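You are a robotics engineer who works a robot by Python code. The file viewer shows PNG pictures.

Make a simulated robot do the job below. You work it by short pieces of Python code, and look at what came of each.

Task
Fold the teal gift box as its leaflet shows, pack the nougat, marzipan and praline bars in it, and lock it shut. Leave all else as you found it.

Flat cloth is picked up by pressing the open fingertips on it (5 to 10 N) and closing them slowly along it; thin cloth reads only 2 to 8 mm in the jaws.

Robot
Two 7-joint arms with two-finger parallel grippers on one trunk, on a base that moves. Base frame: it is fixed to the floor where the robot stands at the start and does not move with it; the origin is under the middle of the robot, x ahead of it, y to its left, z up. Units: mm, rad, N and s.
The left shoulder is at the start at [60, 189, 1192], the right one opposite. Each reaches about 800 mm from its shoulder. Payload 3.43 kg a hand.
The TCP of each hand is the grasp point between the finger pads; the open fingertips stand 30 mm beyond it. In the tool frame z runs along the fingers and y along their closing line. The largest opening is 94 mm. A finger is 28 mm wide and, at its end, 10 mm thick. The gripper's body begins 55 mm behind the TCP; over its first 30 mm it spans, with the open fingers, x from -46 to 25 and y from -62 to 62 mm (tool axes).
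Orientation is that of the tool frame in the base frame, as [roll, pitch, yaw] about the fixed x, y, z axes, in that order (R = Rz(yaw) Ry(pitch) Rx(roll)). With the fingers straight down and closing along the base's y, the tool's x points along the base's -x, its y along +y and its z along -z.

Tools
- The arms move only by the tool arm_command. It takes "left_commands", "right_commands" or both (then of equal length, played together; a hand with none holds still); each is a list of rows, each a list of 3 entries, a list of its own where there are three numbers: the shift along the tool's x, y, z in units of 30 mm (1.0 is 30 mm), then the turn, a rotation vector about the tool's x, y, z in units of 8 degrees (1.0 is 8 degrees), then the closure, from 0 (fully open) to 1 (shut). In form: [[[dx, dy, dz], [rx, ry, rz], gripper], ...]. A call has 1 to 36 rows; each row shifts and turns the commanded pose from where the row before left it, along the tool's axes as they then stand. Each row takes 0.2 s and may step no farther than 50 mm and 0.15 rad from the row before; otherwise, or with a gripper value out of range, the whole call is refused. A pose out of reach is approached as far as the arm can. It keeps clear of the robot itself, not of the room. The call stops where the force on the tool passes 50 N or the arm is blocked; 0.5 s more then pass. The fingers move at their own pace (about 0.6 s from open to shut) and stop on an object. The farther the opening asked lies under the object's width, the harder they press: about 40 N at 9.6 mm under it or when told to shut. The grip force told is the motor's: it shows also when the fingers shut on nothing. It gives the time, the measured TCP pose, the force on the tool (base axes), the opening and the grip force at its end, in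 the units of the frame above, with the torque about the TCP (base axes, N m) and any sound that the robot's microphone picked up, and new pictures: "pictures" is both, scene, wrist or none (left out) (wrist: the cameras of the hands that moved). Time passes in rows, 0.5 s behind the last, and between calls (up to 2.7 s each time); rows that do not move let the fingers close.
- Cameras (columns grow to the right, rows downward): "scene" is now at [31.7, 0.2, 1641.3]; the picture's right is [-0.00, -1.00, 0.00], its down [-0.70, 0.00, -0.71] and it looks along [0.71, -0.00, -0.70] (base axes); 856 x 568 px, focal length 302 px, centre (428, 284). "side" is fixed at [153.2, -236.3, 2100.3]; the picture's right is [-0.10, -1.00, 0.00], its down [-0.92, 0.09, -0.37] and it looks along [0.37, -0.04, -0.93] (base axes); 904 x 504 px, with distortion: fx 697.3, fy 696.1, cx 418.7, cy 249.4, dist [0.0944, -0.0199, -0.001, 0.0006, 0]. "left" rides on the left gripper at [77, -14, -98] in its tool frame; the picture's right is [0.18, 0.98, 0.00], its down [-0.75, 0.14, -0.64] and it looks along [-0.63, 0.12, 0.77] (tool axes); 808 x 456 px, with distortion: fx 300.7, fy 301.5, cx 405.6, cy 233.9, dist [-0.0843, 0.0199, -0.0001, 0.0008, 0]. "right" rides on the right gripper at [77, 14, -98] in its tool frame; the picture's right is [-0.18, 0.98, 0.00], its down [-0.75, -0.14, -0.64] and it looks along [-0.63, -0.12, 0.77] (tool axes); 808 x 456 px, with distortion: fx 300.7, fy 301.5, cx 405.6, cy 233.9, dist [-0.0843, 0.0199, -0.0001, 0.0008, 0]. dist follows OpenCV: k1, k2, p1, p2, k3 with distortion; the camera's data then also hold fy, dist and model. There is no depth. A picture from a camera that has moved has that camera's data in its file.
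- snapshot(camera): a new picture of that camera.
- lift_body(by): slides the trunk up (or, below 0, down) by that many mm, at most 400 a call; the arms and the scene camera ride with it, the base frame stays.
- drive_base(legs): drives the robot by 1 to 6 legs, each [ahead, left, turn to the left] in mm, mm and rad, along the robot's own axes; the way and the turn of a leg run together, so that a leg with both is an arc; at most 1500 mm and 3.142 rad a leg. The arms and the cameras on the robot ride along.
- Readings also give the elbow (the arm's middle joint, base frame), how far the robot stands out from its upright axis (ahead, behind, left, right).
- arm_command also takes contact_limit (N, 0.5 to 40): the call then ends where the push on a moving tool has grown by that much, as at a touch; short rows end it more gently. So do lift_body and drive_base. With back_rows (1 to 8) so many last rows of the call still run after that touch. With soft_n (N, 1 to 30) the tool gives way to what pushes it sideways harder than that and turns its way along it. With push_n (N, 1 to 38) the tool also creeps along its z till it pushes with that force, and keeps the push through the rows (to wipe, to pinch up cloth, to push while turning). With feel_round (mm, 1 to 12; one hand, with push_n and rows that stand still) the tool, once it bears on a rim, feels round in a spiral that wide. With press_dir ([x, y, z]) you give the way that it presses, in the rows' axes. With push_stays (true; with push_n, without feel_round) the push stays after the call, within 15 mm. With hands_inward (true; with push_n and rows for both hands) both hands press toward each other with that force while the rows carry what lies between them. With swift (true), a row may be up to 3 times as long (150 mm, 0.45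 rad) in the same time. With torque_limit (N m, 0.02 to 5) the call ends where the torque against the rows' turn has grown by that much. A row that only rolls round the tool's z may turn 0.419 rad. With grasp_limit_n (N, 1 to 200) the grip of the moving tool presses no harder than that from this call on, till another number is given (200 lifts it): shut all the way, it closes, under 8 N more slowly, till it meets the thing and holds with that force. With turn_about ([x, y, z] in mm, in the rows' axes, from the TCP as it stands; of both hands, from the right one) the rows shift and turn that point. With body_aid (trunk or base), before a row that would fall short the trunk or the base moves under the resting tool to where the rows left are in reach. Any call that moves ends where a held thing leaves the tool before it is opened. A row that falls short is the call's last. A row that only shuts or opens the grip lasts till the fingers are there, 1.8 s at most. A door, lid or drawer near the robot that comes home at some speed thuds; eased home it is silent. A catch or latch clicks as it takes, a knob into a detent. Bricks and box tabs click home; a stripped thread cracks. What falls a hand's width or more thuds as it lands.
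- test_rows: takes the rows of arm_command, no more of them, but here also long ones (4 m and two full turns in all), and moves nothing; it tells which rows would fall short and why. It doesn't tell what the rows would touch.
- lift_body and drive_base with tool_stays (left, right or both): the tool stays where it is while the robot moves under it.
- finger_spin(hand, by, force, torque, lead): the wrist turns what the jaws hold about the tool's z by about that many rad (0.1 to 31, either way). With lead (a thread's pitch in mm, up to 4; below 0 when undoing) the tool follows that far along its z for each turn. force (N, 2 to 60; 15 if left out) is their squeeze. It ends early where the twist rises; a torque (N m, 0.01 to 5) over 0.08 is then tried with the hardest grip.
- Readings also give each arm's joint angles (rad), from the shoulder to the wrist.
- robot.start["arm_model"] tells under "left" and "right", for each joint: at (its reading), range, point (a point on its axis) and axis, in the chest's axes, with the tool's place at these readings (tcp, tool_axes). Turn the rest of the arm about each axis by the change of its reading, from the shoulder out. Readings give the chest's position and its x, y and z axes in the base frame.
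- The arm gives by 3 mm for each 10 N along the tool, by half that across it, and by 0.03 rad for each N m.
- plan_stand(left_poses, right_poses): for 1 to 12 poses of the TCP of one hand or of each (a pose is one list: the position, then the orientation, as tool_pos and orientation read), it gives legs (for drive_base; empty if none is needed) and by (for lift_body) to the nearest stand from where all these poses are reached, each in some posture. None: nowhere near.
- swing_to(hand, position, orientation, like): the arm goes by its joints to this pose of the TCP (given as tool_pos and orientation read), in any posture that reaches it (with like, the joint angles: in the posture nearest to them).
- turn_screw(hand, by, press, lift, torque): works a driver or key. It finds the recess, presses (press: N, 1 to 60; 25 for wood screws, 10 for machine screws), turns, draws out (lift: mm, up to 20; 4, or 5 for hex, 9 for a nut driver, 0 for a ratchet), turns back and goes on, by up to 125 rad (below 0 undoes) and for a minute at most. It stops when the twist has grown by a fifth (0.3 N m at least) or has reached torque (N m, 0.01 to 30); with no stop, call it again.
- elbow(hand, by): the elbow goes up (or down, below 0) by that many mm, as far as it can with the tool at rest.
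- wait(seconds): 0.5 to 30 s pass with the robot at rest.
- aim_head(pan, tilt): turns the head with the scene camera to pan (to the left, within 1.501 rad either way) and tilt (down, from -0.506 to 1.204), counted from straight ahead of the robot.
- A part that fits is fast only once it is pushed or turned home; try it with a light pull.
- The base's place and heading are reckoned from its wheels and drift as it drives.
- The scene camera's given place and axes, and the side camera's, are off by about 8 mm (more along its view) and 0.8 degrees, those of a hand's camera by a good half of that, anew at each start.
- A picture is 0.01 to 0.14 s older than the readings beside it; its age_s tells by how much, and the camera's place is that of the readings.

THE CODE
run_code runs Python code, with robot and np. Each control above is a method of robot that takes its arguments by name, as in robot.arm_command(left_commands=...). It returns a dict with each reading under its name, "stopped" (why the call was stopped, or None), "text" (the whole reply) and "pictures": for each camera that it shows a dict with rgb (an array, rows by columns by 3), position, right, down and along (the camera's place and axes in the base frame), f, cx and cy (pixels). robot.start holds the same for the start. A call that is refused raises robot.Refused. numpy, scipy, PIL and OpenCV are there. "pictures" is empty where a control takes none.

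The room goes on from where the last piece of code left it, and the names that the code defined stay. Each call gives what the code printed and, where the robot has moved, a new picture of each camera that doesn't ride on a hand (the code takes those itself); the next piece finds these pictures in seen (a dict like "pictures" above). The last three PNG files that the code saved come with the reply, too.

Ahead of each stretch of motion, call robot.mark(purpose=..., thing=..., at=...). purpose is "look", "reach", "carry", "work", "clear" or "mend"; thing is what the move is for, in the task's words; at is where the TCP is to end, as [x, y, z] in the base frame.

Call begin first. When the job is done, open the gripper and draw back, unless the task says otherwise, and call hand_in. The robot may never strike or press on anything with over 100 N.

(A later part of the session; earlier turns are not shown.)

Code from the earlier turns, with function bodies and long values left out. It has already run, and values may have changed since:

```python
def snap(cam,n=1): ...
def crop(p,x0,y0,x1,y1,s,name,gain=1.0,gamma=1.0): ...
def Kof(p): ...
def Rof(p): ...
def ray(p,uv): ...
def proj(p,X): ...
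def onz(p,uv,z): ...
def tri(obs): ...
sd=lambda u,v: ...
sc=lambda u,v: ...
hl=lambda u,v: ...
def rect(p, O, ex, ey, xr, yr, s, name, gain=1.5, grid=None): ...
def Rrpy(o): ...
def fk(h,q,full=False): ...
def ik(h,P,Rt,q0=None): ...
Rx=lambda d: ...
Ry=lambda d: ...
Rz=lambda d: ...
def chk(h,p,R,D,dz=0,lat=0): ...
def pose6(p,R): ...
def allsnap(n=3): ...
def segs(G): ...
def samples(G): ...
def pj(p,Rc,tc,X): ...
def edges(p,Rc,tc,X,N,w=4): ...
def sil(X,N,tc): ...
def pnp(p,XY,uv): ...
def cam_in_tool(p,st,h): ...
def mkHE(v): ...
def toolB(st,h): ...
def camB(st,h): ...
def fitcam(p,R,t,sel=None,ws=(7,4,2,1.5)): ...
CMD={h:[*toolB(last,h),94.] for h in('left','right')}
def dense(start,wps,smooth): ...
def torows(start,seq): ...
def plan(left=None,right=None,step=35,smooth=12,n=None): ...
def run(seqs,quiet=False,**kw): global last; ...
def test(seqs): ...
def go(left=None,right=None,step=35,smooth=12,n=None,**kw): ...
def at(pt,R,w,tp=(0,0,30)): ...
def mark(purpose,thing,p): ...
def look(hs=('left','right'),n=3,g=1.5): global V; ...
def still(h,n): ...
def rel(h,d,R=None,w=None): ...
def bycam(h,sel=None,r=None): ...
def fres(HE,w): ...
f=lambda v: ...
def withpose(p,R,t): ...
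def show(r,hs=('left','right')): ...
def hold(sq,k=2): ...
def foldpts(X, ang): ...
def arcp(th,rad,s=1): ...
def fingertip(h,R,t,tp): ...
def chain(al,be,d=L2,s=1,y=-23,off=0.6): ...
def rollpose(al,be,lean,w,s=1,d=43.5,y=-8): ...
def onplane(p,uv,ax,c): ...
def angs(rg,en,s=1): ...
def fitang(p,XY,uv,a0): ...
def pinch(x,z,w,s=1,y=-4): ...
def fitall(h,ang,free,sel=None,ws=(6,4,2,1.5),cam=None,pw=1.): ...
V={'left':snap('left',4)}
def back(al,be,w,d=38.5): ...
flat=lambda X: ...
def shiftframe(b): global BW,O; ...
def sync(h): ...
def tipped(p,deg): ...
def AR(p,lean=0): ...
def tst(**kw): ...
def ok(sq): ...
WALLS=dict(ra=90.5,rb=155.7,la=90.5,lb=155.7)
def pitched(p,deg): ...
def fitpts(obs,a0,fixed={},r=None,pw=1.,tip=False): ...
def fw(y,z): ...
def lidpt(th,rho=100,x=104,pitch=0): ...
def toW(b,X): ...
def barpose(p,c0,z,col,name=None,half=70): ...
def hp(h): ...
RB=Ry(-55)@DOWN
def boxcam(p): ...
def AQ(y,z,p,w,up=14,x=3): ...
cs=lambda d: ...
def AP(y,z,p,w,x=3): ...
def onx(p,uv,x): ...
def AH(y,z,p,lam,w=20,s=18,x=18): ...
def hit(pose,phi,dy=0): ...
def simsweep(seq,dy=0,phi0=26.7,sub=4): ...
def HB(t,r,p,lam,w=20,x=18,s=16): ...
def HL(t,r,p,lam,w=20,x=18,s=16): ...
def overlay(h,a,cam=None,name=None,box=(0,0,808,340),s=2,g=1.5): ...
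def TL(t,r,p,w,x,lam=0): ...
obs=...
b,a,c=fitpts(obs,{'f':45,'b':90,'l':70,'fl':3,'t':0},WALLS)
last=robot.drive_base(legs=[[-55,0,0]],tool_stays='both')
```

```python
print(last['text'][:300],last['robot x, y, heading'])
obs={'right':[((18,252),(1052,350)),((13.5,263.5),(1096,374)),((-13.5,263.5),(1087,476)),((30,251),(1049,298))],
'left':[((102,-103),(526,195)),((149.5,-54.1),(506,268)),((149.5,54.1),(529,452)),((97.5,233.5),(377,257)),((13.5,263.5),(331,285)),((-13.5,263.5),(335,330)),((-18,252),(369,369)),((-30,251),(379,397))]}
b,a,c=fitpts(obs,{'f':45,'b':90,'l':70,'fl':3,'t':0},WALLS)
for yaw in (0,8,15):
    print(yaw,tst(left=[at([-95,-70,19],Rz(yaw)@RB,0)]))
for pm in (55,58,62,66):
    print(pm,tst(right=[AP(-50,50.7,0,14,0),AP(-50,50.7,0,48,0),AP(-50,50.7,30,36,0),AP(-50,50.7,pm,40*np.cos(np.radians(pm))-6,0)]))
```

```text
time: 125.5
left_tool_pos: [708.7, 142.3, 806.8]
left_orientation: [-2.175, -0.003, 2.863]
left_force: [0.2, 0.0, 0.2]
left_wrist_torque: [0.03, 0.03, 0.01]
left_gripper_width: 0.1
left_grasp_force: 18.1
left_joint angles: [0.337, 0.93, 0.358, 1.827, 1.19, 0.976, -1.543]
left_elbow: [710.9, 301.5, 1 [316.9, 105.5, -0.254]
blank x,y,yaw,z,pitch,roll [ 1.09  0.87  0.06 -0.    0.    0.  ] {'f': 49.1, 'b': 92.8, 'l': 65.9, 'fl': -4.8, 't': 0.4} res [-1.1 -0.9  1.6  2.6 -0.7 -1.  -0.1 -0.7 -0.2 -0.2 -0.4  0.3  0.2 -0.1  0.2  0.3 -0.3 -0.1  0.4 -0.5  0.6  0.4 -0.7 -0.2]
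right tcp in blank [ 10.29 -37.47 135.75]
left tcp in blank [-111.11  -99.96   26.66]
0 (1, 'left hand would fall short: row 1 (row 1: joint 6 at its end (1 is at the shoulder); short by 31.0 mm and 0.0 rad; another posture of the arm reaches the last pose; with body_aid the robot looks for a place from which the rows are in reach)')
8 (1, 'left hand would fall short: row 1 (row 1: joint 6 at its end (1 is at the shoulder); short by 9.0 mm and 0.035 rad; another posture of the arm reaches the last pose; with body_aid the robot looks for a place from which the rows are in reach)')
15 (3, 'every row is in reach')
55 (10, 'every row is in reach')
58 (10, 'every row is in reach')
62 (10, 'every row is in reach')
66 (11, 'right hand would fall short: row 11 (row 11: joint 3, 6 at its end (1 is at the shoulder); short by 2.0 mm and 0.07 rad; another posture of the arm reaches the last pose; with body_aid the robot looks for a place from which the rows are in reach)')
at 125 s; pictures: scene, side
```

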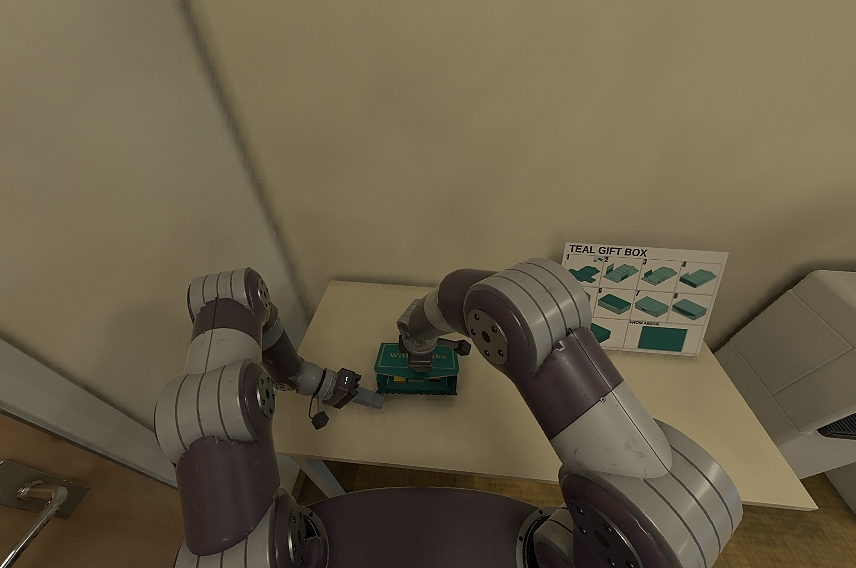

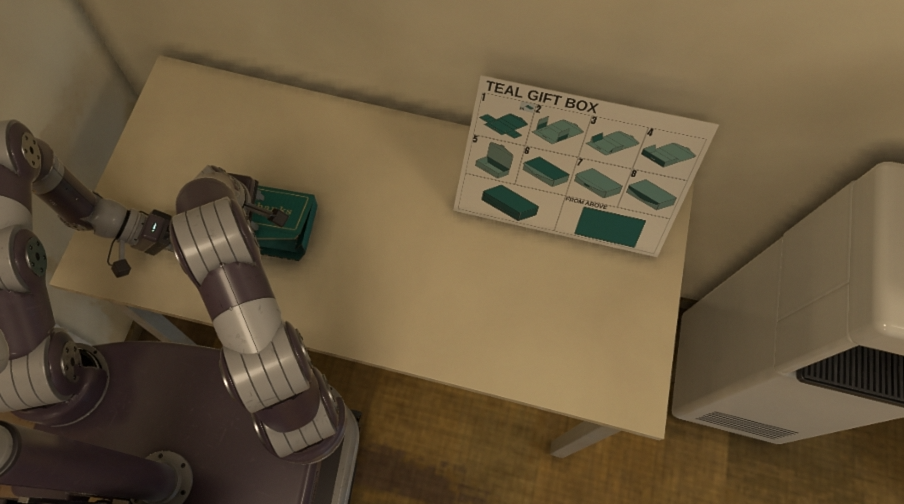

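```python
shiftframe(b);Lh=np.array([54,50.1])
def lagw(h,s):
    s=list(s)+[s[-1]];W=[CMD[h][2]]+[q[2] for q in s];return [(q[0],q[1],W[i]) for i,q in enumerate(s)]
q=CMD['right'][0]+CMD['right'][1]@[0,33,30];print(q,np.linalg.norm(q[1:]-Lh),np.degrees(np.arctan2(*(q[1:]-Lh)[::-1])))
s=[TL(159.5,125,15,42,9),TL(163.5,125.5,11,34,8),TL(167.5,126,7,26,7),TL(171.5,126.5,2.5,19,6),TL(175,127,-1.5,14,5),AP(-49,56,-3,14,5)]
sq={'right':lagw('right',s)[:-1]}
mark('work','lid of the teal gift box',AP(-49,50,-3,14,5)[0])
if ok(sq):
    run(sq)
    run(plan(right=[AP(-49,46,-3,14,5)],n=5),contact_limit=8)
look()
```

```text
[  9.65 -61.68  96.61] 124.68021411648479 158.0947781822238
left pos [-111.06  -99.85   27.5 ] err [ 1.89 -0.05 -3.71] rot [ -0.15 -55.38   0.09] F [ 0.15 -0.89  0.4 ] M [ 0.   -0.01 -0.01] w 0.1 18.5
right pos [  5.1  -53.13  88.5 ] err [0.1  1.29 2.17] rot [-2.14  2.23 90.01] F [ 1.04 -0.02 -0.1 ] M [-0.    0.01  0.03] w 24.1 0.1
t 127.1 stopped None {'stops so far': '1, the hardest at 52 N'} []
left pos [-111.06  -99.85   27.5 ] err [ 1.89 -0.05 -3.71] rot [ -0.15 -55.38   0.09] F [-0.11  0.38 -0.7 ] M [0.01 0.   0.02] w 0.1 18.5
right pos [  3.53 -53.47  80.9 ] err [-1.47  0.95  4.57] rot [-2.46  2.37 90.06] F [0.14 0.25 0.5 ] M [ 0.01  0.   -0.01] w 14.2 0.1
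t 129.1 stopped stopped in row 5 (right hand): the force on the tool changed by as much as was asked; the commanded pose now lies on the row's line, as far along as the tool got {'stops so far': '1, the hardest at 52 N'} []
at 129 s; pictures: scene, side, left.png, right.png
```

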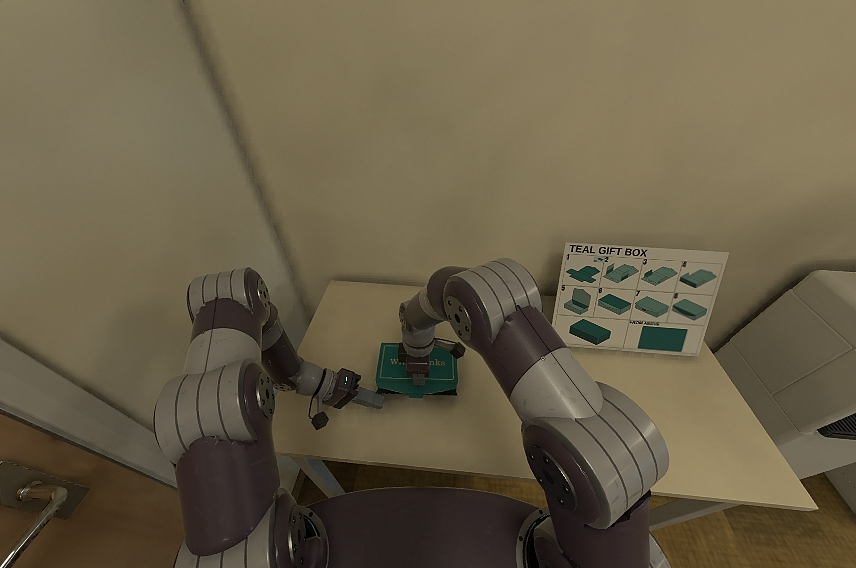

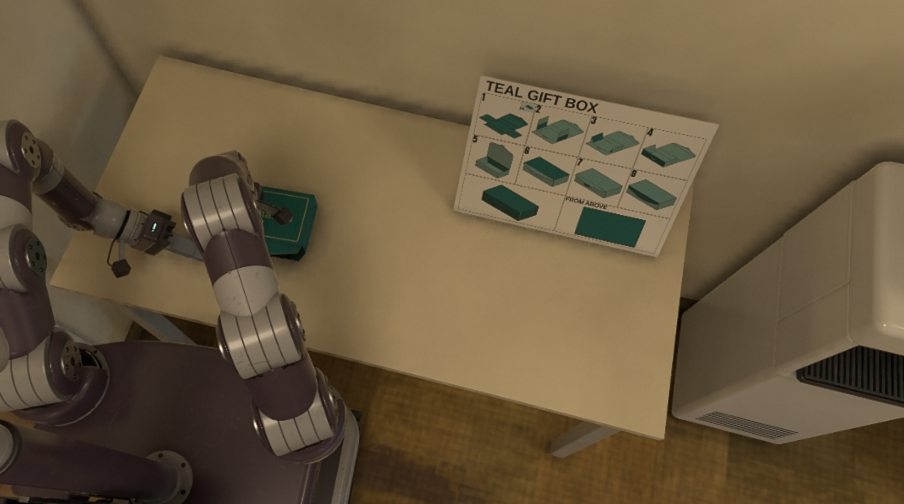

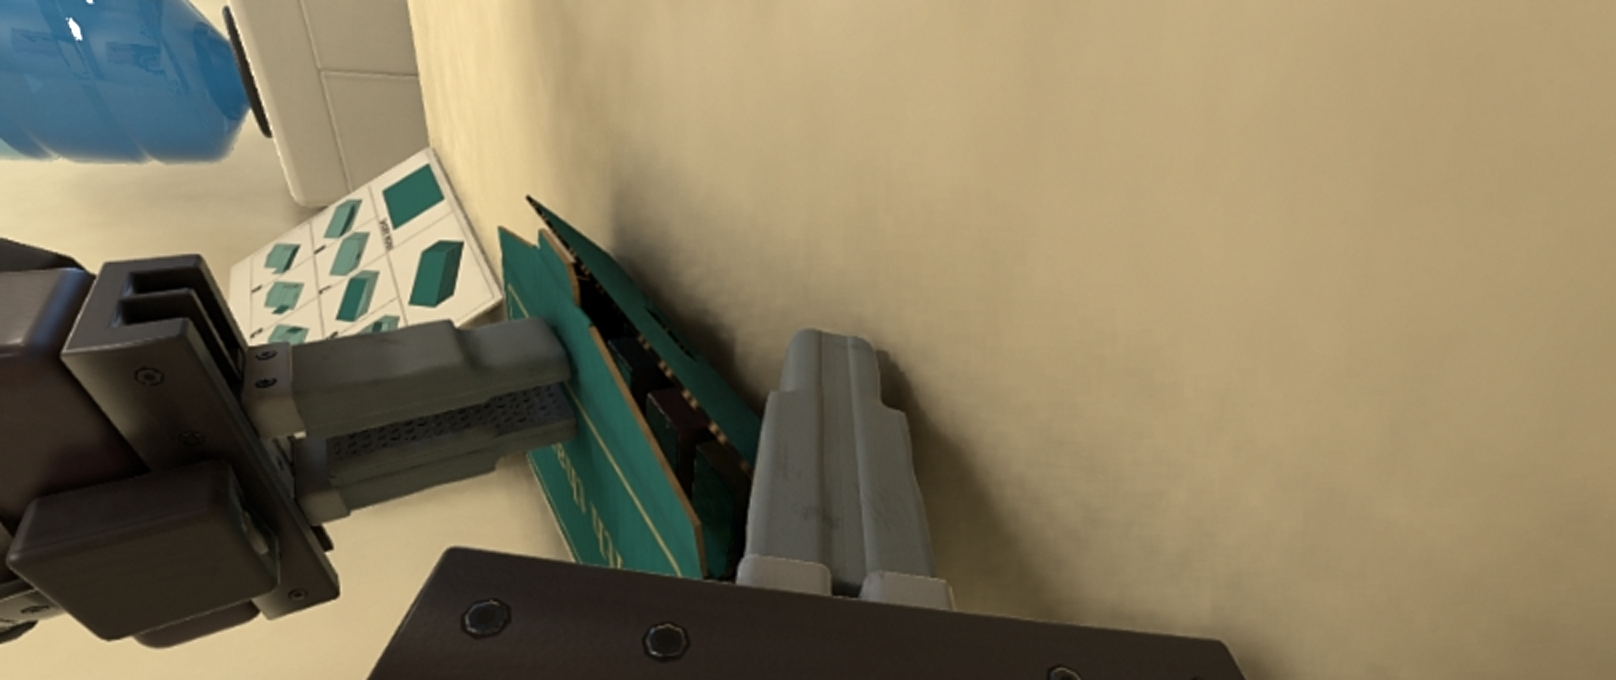

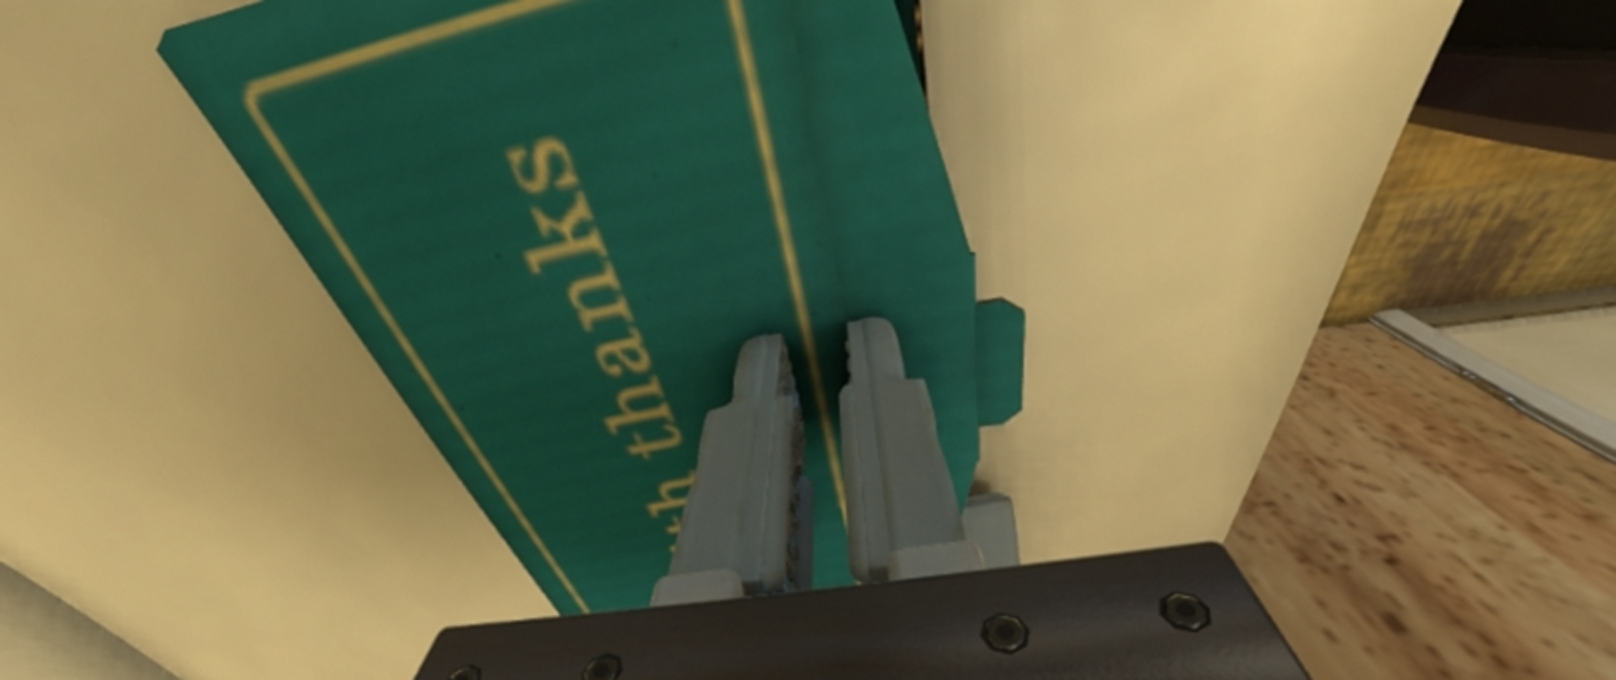

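```python
obs={'right':[((18,252),(975,301)),((13.5,263.5),(1025,311)),((-13.5,263.5),(1022,410)),((30,251),(970,252)),((-18,252),(979,427)),((-30,251),(976,463)),((104,107),(165,34)),((102,105.5),(157,48))],
'left':[((102,-103),(526,195)),((97.5,233.5),(500,227)),((13.5,263.5),(541,230)),((-13.5,263.5),(573,265)),((-18,252),(577,303)),((-30,251),(592,328)),((-97.5,233.5),(697,524))]}
b,a,c=fitpts(obs,{'f':45,'b':90,'l':88,'fl':3,'t':0},WALLS)
for tp in ((0,-7.1,30),(0,-17.1,30),(0,7.1,30),(0,17.1,30)): print(fingertip('right',*c['right'],tp))
print(foldpts([[0,y,.6] for y in (105.5,220,251,264)],a))
print(fingertip('left',*c['left'],(-14,-10,30)))
overlay('right',a,c['right'],box=(300,0,600,310),s=4,g=1.7)
overlay('left',a,c['left'],box=(200,70,430,310),s=5,g=2)
p=withpose(V['right'],*c['right'])
print([onz(p,hl(*u),50.5) for u in [(825,170),(842,290),(798,298),(735,0),(975,301),(1025,311)]])
```

```text
blank x,y,yaw,z,pitch,roll [ 0.05  0.99  0.24 -0.   -0.    0.  ] {'f': 48.5, 'b': 93.3, 'l': 88.1, 'fl': -6.9, 't': 2.4} res [ 0.4  1.2 -0.2  1.1  0.1 -2.  -0.1  1.5  0.1 -0.6  0.2 -1.4 -2.9 -0.4  2.5  0.3  0.1  0.   0.7  0.6  1.2 -0.4 -2.  -1.3  0.4  1.2 -0.3 -0.5 -0.   0.4]
right tcp in blank [  5.25 -53.07  80.28]
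left tcp in blank [-112.63 -100.79   27.78]
[  5.57 -47.39  49.98]
[  5.63 -37.41  49.51]
[  5.48 -61.58  50.65]
[  5.42 -71.57  51.12]
[[   0.     53.13   50.02]
 [   0.    -61.34   47.18]
 [   0.    -92.2    50.12]
 [   0.   -105.18   50.82]]
[-82.23 -86.92  18.88]
[array([ 53.97, -63.33,  50.5 ]), array([ 27.72, -62.57,  50.5 ]), array([ 27.9, -52.3,  50.5]), array([ 85.62, -52.74,  50.5 ]), array([ 18.82, -92.93,  50.5 ]), array([  13.89, -104.87,   50.5 ])]
at 129 s; pictures: right_ov.png, left_ov.png
```

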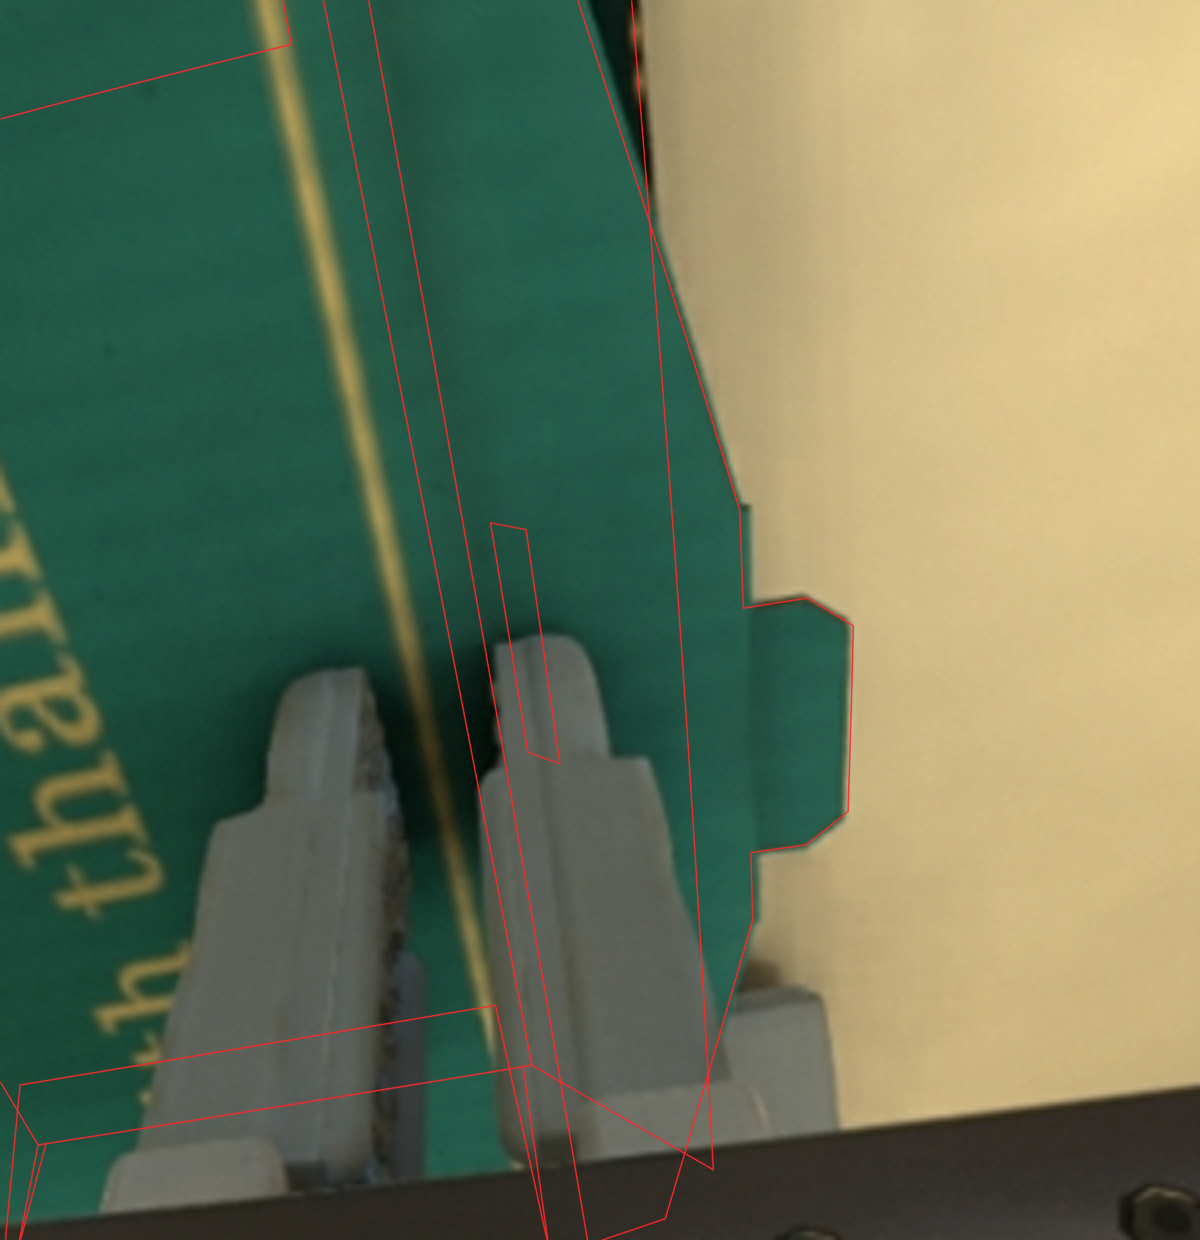

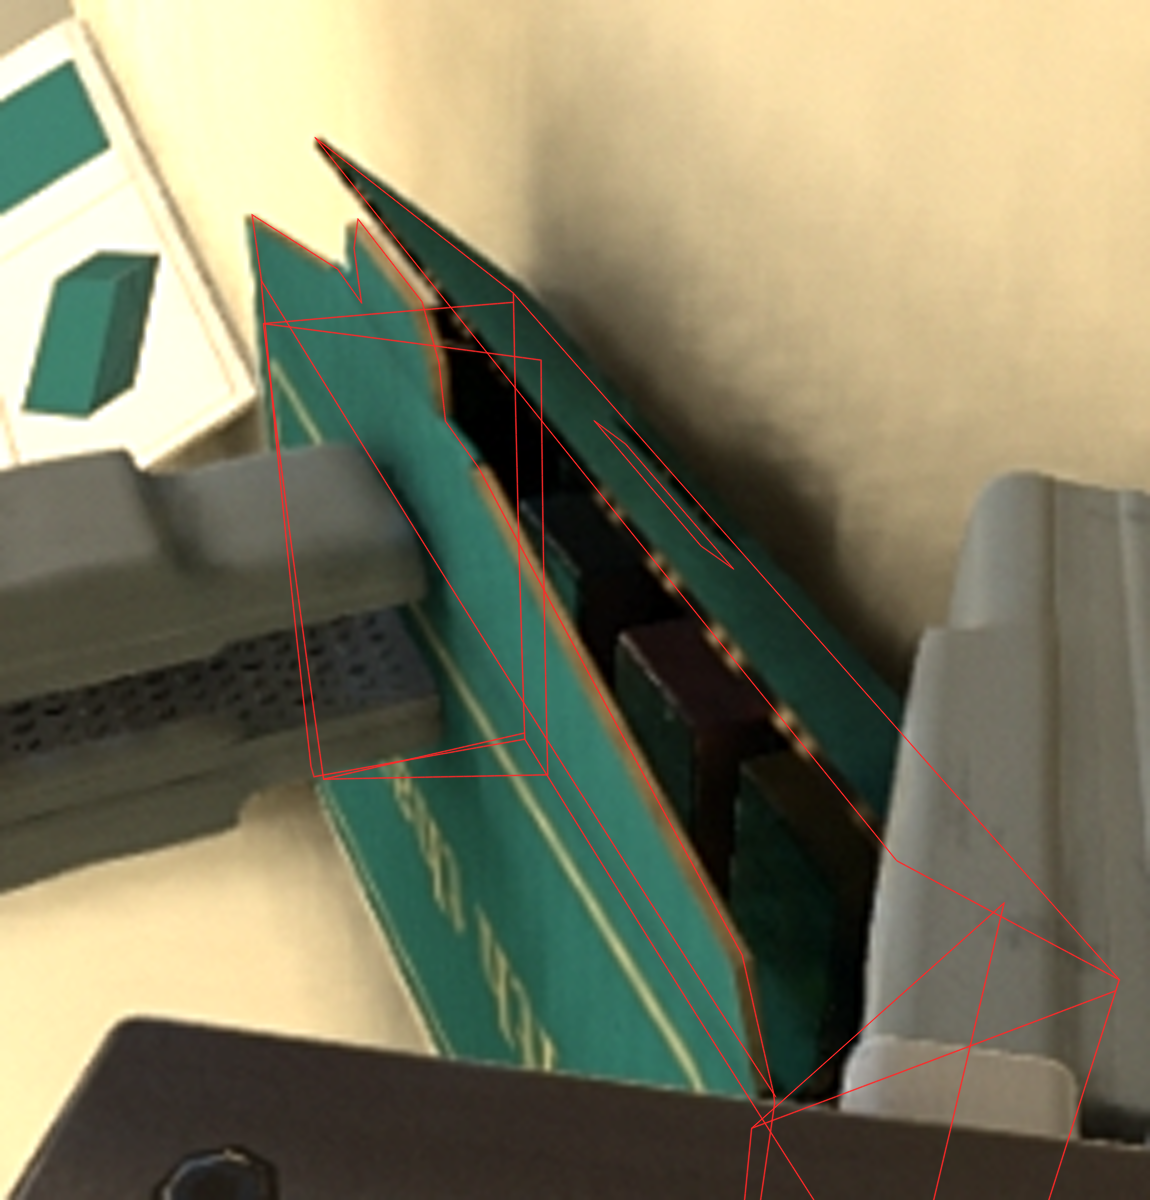

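```python
shiftframe(b)
PV=CMD['right'][0]+CMD['right'][1]@[0,-7,30];print(PV)
def AV(dy,dz,p,w): return AP(PV[1]+dy,PV[2]+dz,p,w,PV[0])
def BC(x,y,z,yaw): return at([x,y,z+3.3],Rz(yaw)@RB,0,(-14,-10,30))
sA=lagw('right',[AV(-.5,0,-3,20),AV(-1,0,-3,26.5),AV(-1.5,0,-3,33),AV(-2,0,-3,39),AV(-2.5,0,-3,45),AV(-3,-.3,-3,51)])
sA[-1]=AV(-3,-1.2,-2.5,51);sA+=[AV(-3,-2.5,-1.5,51),AV(-3,-3.5,-.5,51)]
mark('work','lid of the teal gift box',sA[-1][0])
if ok({'right':sA}): run({'right':sA})
print(CMD['left'][0]+CMD['left'][1]@[-14,-10,30])
sB=[BC(-83,-85,19.5,3),BC(-85,-81,20.5,7),BC(-87,-76,22,11),BC(-89,-70,24,15),BC(-90.5,-64.5,26,18),BC(-91,-61.5,26.8,19.5),BC(-91,-60,27,20)]
print(ok({'left':sB}))
look()
```

```text
[  3.3  -49.09  50.57]
left pos [-111.37 -100.95   27.9 ] err [ 2.05 -0.63 -3.31] rot [ -0.27 -55.38  -0.13] F [-0.1  -0.03  0.5 ] M [0.04 0.   0.02] w 0.1 18.0
right pos [  3.81 -79.14  79.8 ] err [ 0.51 -1.81  2.51] rot [ 0.3  -0.21 90.02] F [2.45 0.16 8.1 ] M [ 0.26 -0.06 -0.06] w 50.9 0.1
t 131.2 stopped None {'stops so far': '1, the hardest at 52 N'} []
[-83.13 -86.26  22.19]
True
at 131 s; pictures: scene, side, left.png, right.png
```

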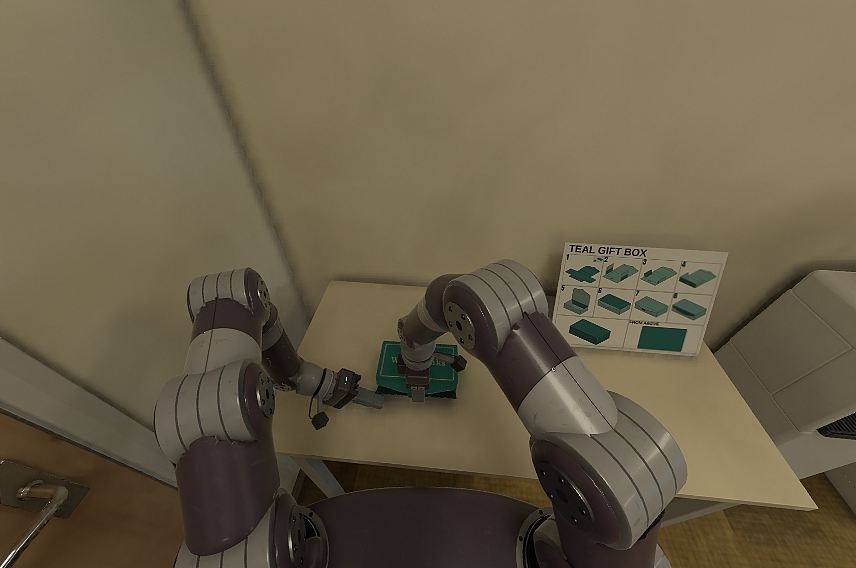

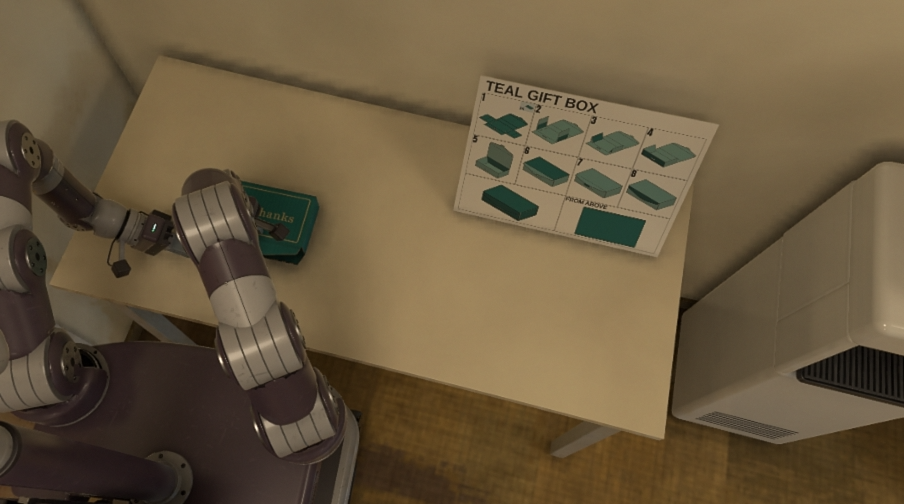

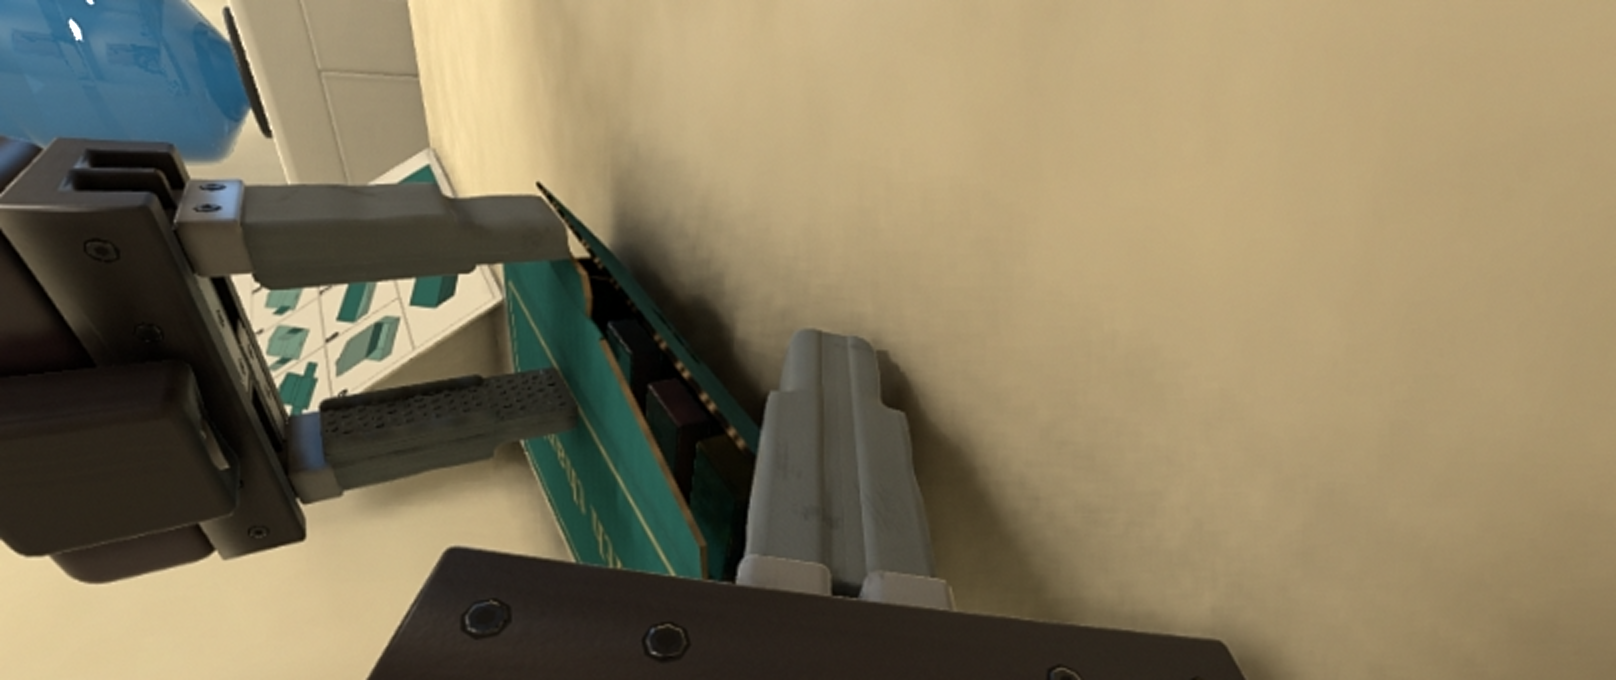

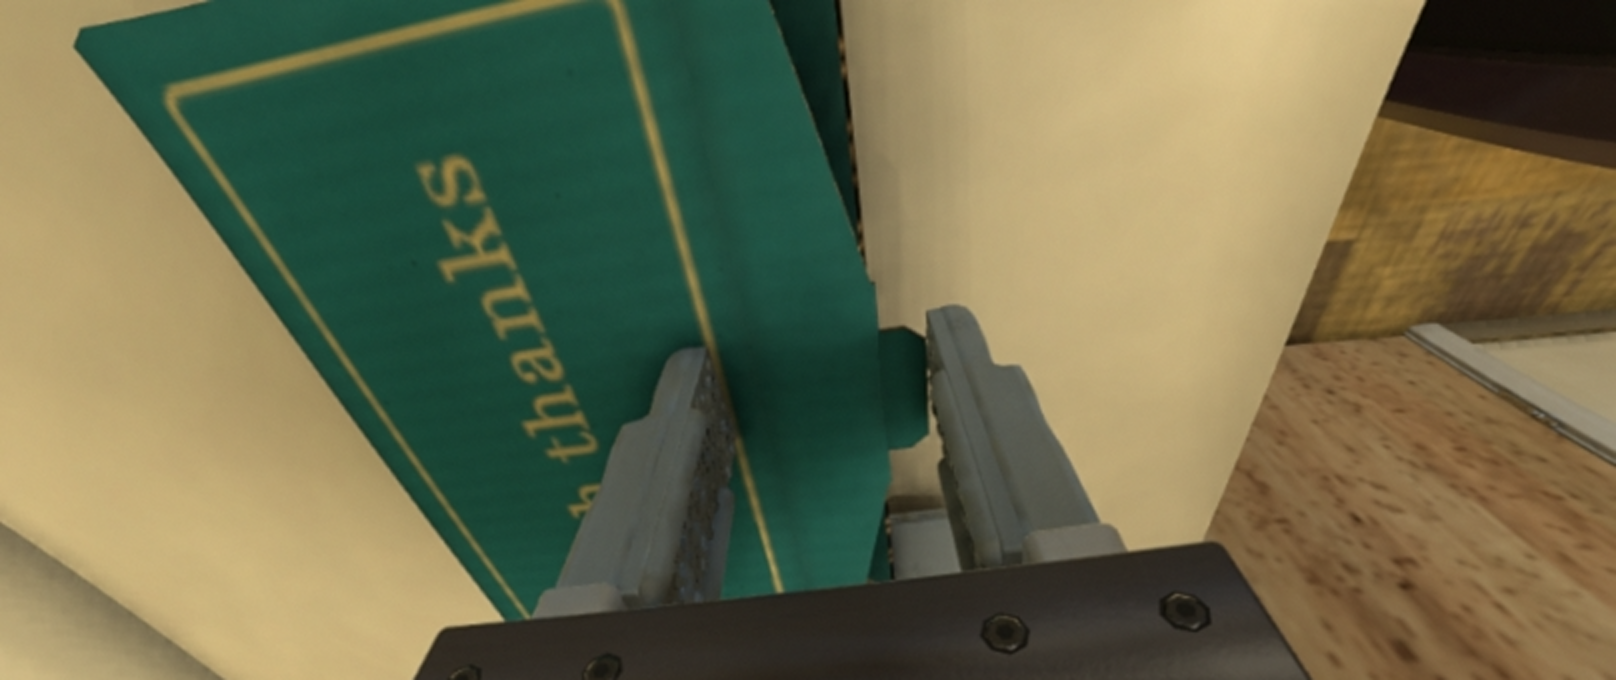

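```python
obs={'right':[((18,252),(878,330)),((13.5,263.5),(925,338)),((-13.5,263.5),(928,434)),((30,251),(871,283)),((-18,252),(888,450)),((-30,251),(889,486)),((104,107),(81,30)),((102,105.5),(74,45))],
'left':[((102,-103),(537,182)),((-13.5,263.5),(582,268)),((-18,252),(587,317)),((-30,251),(603,340)),((-97.5,233.5),(702,547))]}
b,a,c=fitpts(obs,{'f':45,'b':90,'l':88,'fl':3,'t':0},WALLS)
for tp in ((0,-25.4,30),(0,25.4,30)): print(fingertip('right',*c['right'],tp))
print(foldpts([[0,y,.6] for y in (105.5,220,251,264)],a))
print(fingertip('left',*c['left'],(-14,-10,30)))
overlay('right',a,c['right'],box=(300,0,600,310),s=4,g=1.7)
overlay('left',a,c['left'],box=(200,70,430,310),s=5,g=2)
p=withpose(V['right'],*c['right'])
print([onz(p,hl(*u),50) for u in [(712,200),(752,400),(706,330),(617,5),(878,330),(925,338)]])
crop(seen['scene'],340,320,500,430,8,'scene.png',1.7)
```

```text
blank x,y,yaw,z,pitch,roll [ 0.71 -0.21 -2.18 -0.   -0.    0.  ] {'f': 43.6, 'b': 92.5, 'l': 88.4, 'fl': -3.0, 't': 4.5} res [ 0.1  0.8  0.8  1.9  0.8 -1.6 -0.7  1.   0.2 -0.4 -0.7 -1.9 -2.9 -0.   2.7 -0.   0.   0.   0.4  1.8  0.2 -1.  -1.1 -0.7  0.1 -0.1]
right tcp in blank [  6.92 -78.4   79.75]
left tcp in blank [-107.95 -104.75   28.06]
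[  6.1  -52.74  49.98]
[   8.03 -103.5    49.51]
[[   0.     53.87   50.05]
 [   0.    -60.62   48.34]
 [   0.    -91.59   49.51]
 [   0.   -104.58   48.99]]
[-78.04 -89.74  19.31]
[array([ 53.64, -60.57,  50.  ]), array([  3.35, -58.63,  50.  ]), array([ 24.49, -51.79,  50.  ]), array([ 89.8 , -51.76,  50.  ]), array([ 18.71, -92.56,  50.  ]), array([  15.1 , -103.61,   50.  ])]
at 131 s; pictures: right_ov.png, left_ov.png, scene.png
```

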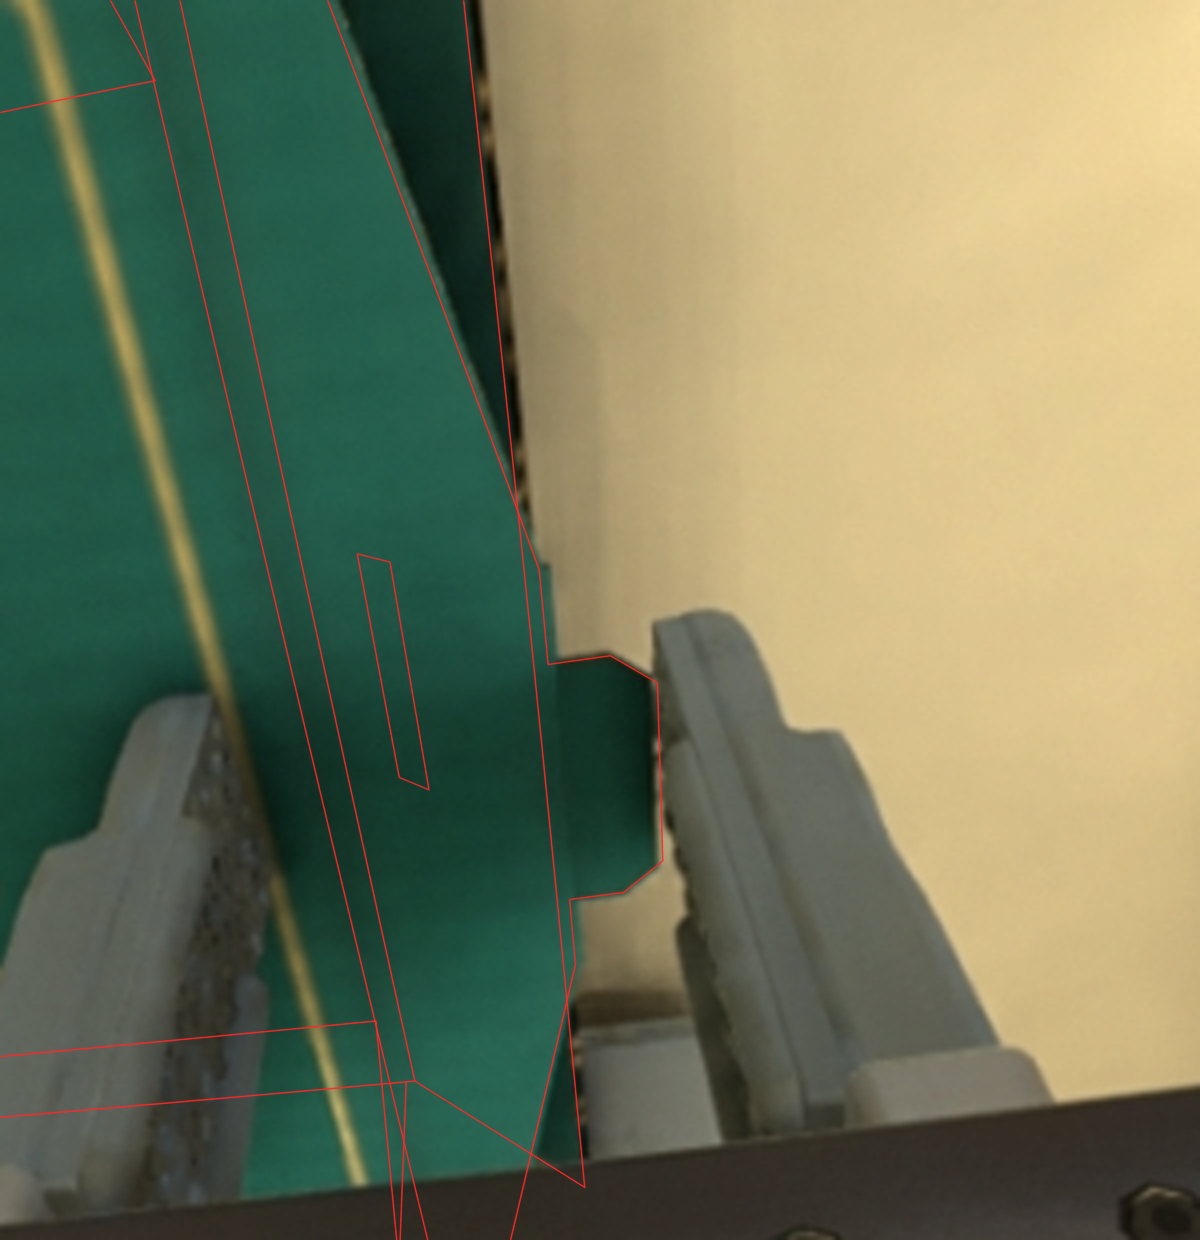

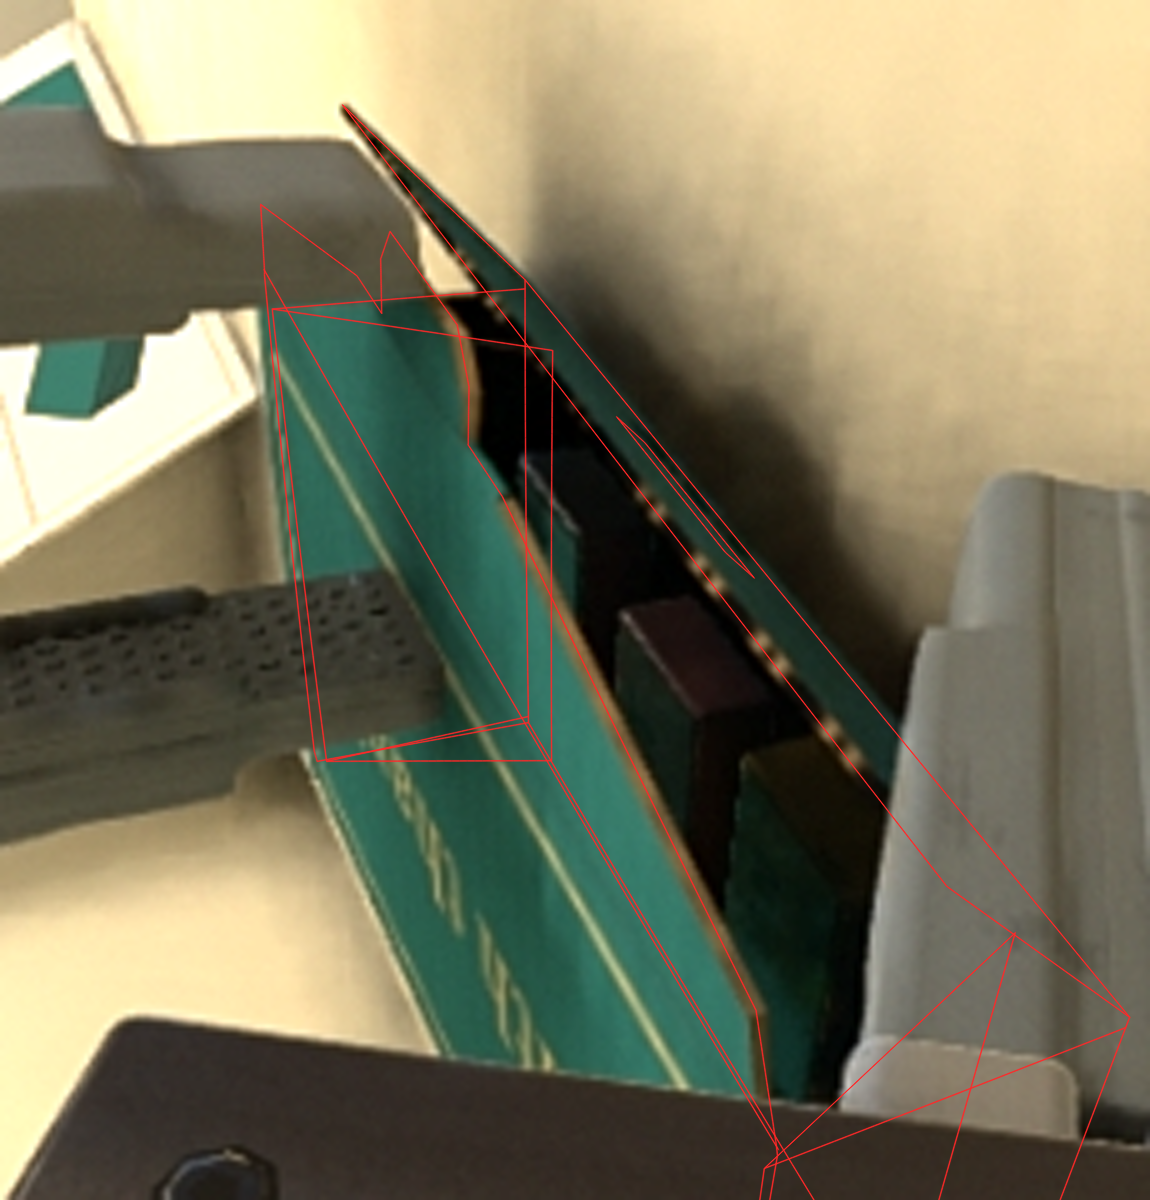

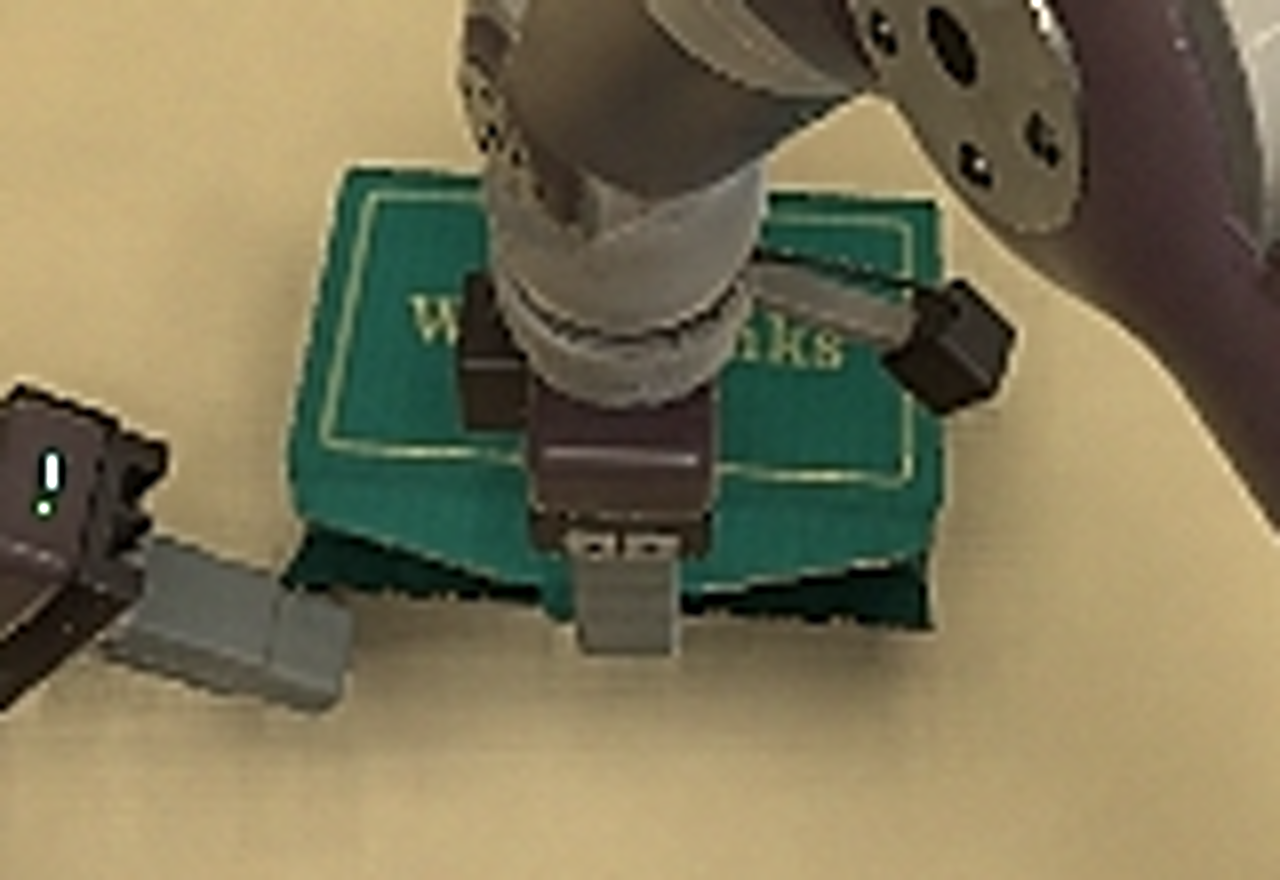

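```python
shiftframe(b)
PV=CMD['right'][0]+CMD['right'][1]@[0,-25.5,30];PV[2]=50.57;print(PV)
q=CMD['left'][0]+CMD['left'][1]@[-14,-10,30];print(q)
sB=[BC(-81,-88,19.5,5),BC(-84,-83,20.5,9),BC(-87,-77,22,12.5),BC(-89,-71,24,16),BC(-91,-65.5,26,19),BC(-92,-62,26.8,20.5),BC(-92.5,-60.5,27,21)]
sA=[AV(0,-4,-2,51),AV(0,-4.3,-3,51)]+[AV(0,-4.3,-3,51)]*4+[AV(0,-4.3,-3,47.5)]
sA=lagw('right',sA);sB+=[sB[-1]]
sq={'left':sB,'right':sA}
mark('work','front wall of the teal gift box',sB[-1][0])
if ok(sq): run(sq)
look()
```

```text
[  4.56 -51.74  50.57]
[-80.51 -89.18  22.19]
left pos [-113.49  -86.37   36.1 ] err [ 2.29 -1.93 -3.22] rot [  9.61 -54.59  18.78] F [ 0.61 -1.9   0.7 ] M [ 0.01  0.01 -0.04] w 0.1 18.4
right pos [  4.43 -75.19  80.4 ] err [-0.13 -1.3   2.93] rot [-1.96  1.87 89.78] F [-0.43 -1.61  8.2 ] M [ 0.16  0.01 -0.04] w 47.0 0.1
t 133.3 stopped None {'stops so far': '1, the hardest at 52 N'} []
at 133 s; pictures: scene, side, left.png, right.png
```

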